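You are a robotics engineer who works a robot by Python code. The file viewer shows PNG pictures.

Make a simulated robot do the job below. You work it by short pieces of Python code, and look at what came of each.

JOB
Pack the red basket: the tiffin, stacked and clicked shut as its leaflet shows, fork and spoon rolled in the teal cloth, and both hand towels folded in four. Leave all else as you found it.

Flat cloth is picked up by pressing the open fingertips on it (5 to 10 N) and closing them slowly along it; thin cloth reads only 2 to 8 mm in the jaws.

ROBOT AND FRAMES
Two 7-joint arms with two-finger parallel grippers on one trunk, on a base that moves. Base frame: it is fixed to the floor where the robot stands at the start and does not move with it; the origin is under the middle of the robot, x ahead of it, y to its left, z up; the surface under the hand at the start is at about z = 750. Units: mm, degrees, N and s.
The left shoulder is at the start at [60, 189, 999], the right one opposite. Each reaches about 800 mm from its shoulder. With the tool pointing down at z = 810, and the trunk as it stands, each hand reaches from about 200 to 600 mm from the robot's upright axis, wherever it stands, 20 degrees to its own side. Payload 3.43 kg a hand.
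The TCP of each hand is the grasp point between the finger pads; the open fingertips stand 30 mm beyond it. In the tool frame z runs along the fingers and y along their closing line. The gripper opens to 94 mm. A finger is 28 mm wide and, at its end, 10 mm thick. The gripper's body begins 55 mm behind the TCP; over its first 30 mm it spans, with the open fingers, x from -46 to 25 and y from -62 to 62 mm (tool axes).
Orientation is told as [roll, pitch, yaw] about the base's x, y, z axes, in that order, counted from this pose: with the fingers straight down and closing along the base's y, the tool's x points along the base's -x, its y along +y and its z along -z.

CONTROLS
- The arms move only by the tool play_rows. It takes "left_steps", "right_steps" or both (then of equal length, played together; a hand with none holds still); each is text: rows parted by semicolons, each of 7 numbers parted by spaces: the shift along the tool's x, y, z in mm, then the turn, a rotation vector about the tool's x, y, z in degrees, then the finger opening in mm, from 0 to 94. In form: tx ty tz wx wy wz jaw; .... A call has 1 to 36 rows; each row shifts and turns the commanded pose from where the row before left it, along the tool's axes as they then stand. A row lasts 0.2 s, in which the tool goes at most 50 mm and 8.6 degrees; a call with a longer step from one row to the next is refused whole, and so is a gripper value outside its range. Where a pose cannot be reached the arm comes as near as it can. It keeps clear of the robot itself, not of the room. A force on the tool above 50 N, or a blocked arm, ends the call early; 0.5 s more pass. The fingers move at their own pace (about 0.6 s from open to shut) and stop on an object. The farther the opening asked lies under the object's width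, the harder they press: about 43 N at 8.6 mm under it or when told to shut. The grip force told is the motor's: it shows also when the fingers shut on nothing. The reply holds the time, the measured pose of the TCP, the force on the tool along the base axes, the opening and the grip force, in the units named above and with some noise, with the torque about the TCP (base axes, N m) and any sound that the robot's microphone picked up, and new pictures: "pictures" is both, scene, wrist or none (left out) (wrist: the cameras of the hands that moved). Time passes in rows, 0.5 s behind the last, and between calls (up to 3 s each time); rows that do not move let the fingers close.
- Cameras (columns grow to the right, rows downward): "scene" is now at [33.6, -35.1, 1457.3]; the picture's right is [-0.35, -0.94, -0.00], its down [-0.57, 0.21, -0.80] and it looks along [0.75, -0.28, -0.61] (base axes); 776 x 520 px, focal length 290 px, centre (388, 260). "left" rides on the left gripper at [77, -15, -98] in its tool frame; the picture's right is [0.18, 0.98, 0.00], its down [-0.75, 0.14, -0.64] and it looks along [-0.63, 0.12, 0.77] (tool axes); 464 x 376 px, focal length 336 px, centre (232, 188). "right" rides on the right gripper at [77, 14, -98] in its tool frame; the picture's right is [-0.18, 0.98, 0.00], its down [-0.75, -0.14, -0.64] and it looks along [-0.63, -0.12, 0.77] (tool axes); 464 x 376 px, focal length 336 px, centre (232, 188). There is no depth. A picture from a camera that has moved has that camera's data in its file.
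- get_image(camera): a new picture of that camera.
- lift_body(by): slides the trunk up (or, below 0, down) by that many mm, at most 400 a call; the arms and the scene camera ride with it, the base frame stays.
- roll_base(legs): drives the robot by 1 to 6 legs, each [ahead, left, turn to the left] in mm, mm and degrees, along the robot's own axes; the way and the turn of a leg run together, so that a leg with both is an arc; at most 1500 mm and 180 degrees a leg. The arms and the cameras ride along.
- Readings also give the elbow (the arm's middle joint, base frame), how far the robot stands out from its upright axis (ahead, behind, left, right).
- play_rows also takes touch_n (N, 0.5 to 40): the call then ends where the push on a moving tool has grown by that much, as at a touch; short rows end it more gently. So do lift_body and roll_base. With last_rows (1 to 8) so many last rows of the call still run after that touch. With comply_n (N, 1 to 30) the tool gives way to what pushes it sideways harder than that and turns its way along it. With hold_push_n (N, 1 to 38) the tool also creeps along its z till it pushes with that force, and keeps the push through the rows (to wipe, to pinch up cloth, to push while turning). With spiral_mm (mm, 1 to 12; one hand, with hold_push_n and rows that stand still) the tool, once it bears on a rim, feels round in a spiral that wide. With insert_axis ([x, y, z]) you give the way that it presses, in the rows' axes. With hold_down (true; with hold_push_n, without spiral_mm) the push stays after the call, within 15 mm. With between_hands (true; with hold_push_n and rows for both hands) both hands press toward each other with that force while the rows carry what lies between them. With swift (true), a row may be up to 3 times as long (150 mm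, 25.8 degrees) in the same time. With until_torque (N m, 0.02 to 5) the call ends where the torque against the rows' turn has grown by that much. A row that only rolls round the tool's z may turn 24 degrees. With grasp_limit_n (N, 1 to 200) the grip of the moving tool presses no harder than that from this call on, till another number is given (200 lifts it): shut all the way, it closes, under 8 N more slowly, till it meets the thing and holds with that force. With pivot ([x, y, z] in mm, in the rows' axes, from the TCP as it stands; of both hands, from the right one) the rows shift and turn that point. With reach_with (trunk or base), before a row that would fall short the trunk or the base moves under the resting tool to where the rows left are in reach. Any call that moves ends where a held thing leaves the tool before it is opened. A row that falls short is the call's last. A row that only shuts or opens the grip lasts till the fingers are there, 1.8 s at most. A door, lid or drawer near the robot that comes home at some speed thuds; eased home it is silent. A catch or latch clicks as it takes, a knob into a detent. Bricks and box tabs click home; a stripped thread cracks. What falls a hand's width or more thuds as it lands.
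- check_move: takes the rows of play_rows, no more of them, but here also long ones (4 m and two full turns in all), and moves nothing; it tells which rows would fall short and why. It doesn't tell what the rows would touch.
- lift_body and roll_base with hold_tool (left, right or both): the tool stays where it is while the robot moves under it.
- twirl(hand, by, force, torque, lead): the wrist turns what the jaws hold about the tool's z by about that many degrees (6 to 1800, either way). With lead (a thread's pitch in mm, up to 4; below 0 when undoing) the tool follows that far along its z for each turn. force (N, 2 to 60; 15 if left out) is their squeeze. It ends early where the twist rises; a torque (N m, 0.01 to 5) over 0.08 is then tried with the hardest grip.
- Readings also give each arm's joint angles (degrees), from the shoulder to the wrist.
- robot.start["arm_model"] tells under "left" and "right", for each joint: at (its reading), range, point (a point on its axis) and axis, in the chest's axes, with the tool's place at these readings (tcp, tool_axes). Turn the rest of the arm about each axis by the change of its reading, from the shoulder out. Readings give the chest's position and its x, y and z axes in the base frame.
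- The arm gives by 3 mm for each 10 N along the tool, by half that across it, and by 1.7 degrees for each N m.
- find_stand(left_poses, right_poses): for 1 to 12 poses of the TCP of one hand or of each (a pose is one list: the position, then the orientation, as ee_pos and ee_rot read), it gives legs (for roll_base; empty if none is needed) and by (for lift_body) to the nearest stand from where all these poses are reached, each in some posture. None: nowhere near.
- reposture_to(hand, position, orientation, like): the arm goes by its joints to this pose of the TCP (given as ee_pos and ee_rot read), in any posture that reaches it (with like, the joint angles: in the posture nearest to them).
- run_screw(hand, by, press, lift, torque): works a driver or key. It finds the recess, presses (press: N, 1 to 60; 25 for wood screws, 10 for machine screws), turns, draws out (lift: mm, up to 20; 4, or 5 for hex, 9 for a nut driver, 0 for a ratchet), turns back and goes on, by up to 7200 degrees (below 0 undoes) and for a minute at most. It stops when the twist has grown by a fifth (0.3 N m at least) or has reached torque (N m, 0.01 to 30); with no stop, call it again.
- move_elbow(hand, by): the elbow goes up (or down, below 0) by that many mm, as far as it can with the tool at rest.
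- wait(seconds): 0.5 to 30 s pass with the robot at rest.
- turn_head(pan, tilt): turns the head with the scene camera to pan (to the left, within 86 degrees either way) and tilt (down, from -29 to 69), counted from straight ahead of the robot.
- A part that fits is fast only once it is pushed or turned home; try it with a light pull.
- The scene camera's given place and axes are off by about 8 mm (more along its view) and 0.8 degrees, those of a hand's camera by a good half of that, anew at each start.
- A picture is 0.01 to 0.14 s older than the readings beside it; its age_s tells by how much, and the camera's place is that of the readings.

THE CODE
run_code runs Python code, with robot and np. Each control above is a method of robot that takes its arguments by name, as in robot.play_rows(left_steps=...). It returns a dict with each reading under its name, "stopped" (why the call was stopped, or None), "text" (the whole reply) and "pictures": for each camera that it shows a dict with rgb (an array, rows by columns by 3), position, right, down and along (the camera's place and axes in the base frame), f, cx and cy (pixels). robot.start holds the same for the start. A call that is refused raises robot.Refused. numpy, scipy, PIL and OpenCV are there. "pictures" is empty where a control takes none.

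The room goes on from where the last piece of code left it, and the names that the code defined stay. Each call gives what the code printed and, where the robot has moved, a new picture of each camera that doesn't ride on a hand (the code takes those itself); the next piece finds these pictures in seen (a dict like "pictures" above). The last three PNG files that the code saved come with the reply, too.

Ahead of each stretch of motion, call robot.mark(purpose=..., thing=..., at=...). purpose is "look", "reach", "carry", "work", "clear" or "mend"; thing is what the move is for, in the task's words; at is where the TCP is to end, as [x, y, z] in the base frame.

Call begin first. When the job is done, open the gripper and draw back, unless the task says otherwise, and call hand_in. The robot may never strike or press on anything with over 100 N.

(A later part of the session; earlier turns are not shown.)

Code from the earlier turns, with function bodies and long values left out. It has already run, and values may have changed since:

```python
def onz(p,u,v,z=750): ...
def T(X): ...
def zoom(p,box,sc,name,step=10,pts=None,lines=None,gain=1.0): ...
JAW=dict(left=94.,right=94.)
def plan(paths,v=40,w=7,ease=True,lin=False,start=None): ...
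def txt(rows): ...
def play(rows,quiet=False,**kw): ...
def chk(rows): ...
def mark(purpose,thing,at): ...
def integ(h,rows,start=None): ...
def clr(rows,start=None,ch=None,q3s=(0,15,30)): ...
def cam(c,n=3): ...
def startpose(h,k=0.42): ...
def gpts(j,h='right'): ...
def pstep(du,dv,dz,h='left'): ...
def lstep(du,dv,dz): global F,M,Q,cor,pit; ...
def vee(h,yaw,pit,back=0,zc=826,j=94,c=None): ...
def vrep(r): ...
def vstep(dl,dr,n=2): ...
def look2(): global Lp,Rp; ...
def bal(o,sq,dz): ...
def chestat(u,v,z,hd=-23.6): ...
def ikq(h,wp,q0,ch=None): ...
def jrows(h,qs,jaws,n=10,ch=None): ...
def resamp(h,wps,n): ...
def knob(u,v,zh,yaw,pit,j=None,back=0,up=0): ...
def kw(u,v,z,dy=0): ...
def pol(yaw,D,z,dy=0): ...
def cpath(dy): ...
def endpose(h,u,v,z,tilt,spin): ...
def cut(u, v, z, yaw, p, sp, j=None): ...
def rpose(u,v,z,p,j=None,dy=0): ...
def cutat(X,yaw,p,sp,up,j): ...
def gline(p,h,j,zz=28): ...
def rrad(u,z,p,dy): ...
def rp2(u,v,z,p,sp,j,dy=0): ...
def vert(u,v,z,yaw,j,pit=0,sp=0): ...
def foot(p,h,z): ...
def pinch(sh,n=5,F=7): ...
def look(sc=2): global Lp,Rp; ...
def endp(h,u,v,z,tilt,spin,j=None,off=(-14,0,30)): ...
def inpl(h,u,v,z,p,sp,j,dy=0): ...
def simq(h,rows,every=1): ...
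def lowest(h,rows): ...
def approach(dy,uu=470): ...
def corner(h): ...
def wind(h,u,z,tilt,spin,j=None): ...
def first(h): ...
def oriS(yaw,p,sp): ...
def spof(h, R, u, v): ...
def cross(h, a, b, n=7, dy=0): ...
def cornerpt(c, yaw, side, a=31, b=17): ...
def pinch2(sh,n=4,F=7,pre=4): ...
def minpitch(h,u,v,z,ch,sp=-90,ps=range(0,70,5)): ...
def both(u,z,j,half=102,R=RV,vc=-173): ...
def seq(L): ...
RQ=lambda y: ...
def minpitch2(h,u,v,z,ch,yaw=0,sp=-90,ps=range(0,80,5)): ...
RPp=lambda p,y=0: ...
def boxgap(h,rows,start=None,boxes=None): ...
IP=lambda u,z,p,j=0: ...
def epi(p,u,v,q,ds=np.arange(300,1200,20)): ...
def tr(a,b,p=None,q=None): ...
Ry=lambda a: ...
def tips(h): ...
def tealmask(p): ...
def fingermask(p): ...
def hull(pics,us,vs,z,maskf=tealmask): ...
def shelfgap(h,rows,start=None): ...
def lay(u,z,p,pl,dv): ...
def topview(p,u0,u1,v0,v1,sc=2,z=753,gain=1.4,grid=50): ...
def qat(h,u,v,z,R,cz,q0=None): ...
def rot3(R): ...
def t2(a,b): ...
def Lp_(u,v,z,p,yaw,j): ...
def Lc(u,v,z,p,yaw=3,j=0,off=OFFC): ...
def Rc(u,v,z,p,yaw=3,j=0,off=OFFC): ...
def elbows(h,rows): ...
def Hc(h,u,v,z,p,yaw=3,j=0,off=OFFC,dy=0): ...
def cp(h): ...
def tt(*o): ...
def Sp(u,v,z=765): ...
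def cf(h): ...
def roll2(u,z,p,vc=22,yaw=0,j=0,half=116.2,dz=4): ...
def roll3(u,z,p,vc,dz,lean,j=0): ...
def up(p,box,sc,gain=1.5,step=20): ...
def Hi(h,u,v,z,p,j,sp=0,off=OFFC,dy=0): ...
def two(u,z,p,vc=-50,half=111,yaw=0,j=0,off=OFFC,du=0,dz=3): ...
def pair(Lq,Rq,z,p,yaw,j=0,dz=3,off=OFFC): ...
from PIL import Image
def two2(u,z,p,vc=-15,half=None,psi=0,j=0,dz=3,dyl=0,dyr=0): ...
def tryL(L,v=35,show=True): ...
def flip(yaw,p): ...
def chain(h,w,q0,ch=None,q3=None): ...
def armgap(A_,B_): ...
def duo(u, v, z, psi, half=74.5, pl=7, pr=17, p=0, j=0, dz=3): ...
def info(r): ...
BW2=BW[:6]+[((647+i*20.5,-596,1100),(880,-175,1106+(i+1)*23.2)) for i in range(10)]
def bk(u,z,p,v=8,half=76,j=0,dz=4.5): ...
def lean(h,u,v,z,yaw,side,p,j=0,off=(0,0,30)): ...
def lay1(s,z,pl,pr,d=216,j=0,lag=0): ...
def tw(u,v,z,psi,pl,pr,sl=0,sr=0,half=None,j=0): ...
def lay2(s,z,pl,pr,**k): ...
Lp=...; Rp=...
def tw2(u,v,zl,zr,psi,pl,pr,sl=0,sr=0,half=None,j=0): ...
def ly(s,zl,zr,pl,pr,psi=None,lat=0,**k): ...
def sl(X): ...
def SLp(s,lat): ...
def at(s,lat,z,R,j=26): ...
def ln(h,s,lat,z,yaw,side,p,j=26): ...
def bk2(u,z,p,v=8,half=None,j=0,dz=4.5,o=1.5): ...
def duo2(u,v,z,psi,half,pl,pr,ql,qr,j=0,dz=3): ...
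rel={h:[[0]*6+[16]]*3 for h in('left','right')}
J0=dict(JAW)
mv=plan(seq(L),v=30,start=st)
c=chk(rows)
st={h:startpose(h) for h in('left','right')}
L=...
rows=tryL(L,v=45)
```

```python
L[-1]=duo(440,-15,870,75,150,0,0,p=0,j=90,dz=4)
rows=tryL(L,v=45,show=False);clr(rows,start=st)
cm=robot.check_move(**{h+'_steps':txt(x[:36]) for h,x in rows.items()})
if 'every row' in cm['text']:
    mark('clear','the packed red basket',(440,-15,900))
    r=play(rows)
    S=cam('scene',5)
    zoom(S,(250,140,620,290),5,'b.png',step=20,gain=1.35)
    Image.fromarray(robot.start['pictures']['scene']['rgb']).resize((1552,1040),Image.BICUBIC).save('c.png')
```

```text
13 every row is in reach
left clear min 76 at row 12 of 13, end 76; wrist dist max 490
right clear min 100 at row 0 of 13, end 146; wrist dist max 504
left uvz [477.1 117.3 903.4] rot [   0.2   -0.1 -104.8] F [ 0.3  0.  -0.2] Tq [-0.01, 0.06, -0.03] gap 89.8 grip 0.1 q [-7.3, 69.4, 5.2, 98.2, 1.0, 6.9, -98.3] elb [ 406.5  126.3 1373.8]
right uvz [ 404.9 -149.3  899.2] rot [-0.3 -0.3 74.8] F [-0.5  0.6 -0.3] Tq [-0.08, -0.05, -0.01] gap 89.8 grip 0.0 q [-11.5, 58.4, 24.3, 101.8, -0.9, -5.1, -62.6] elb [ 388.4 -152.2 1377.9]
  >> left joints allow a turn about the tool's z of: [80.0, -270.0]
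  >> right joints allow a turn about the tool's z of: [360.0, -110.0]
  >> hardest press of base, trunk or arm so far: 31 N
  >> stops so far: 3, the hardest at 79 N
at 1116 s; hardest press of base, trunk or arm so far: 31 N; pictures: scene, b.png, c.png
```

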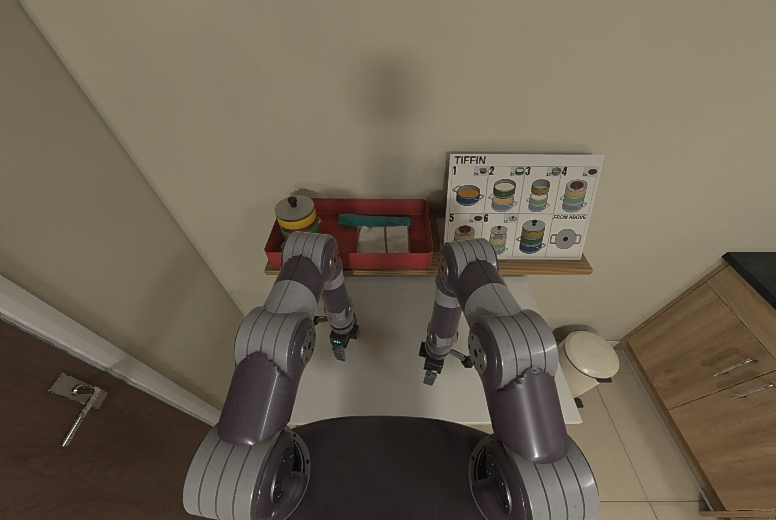

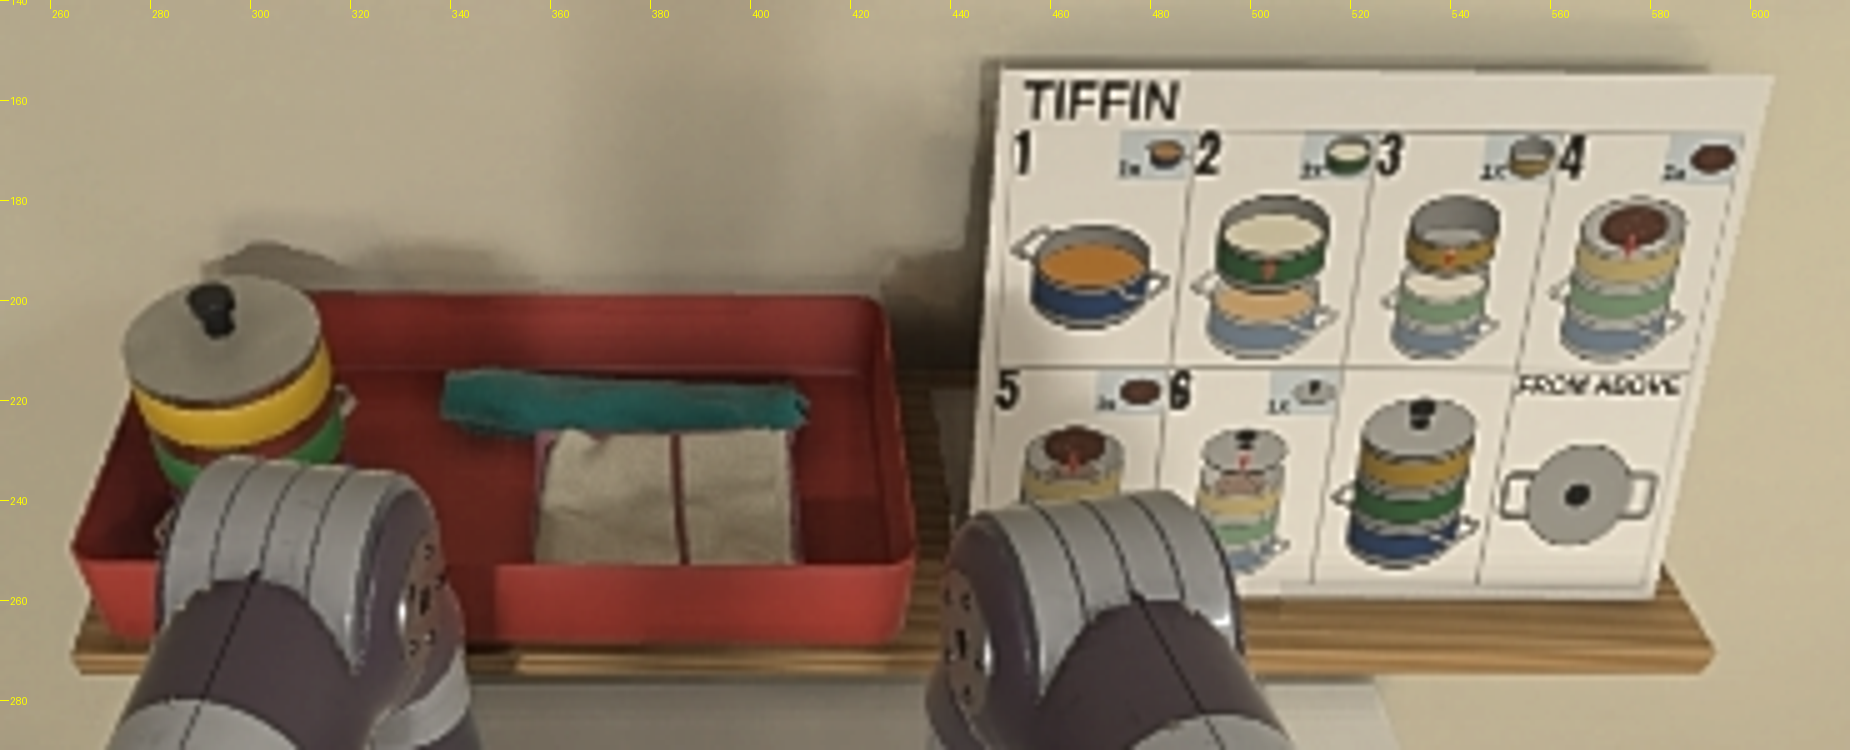

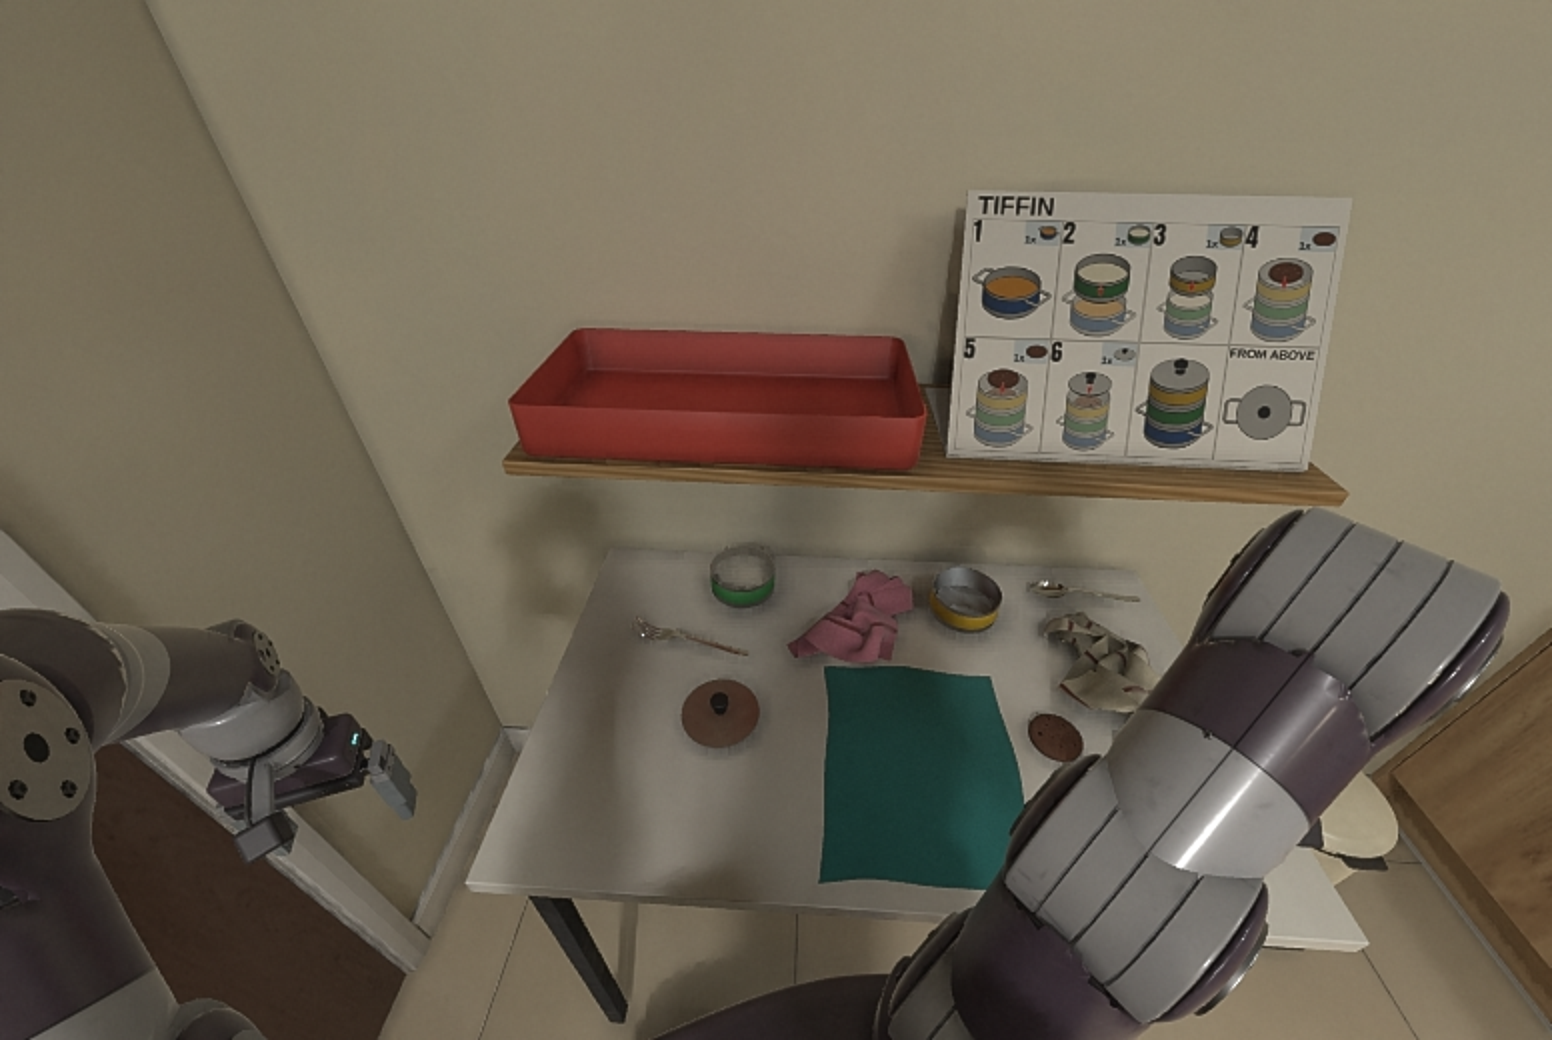

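Request:
hand_in()

```text
Handed in.
```

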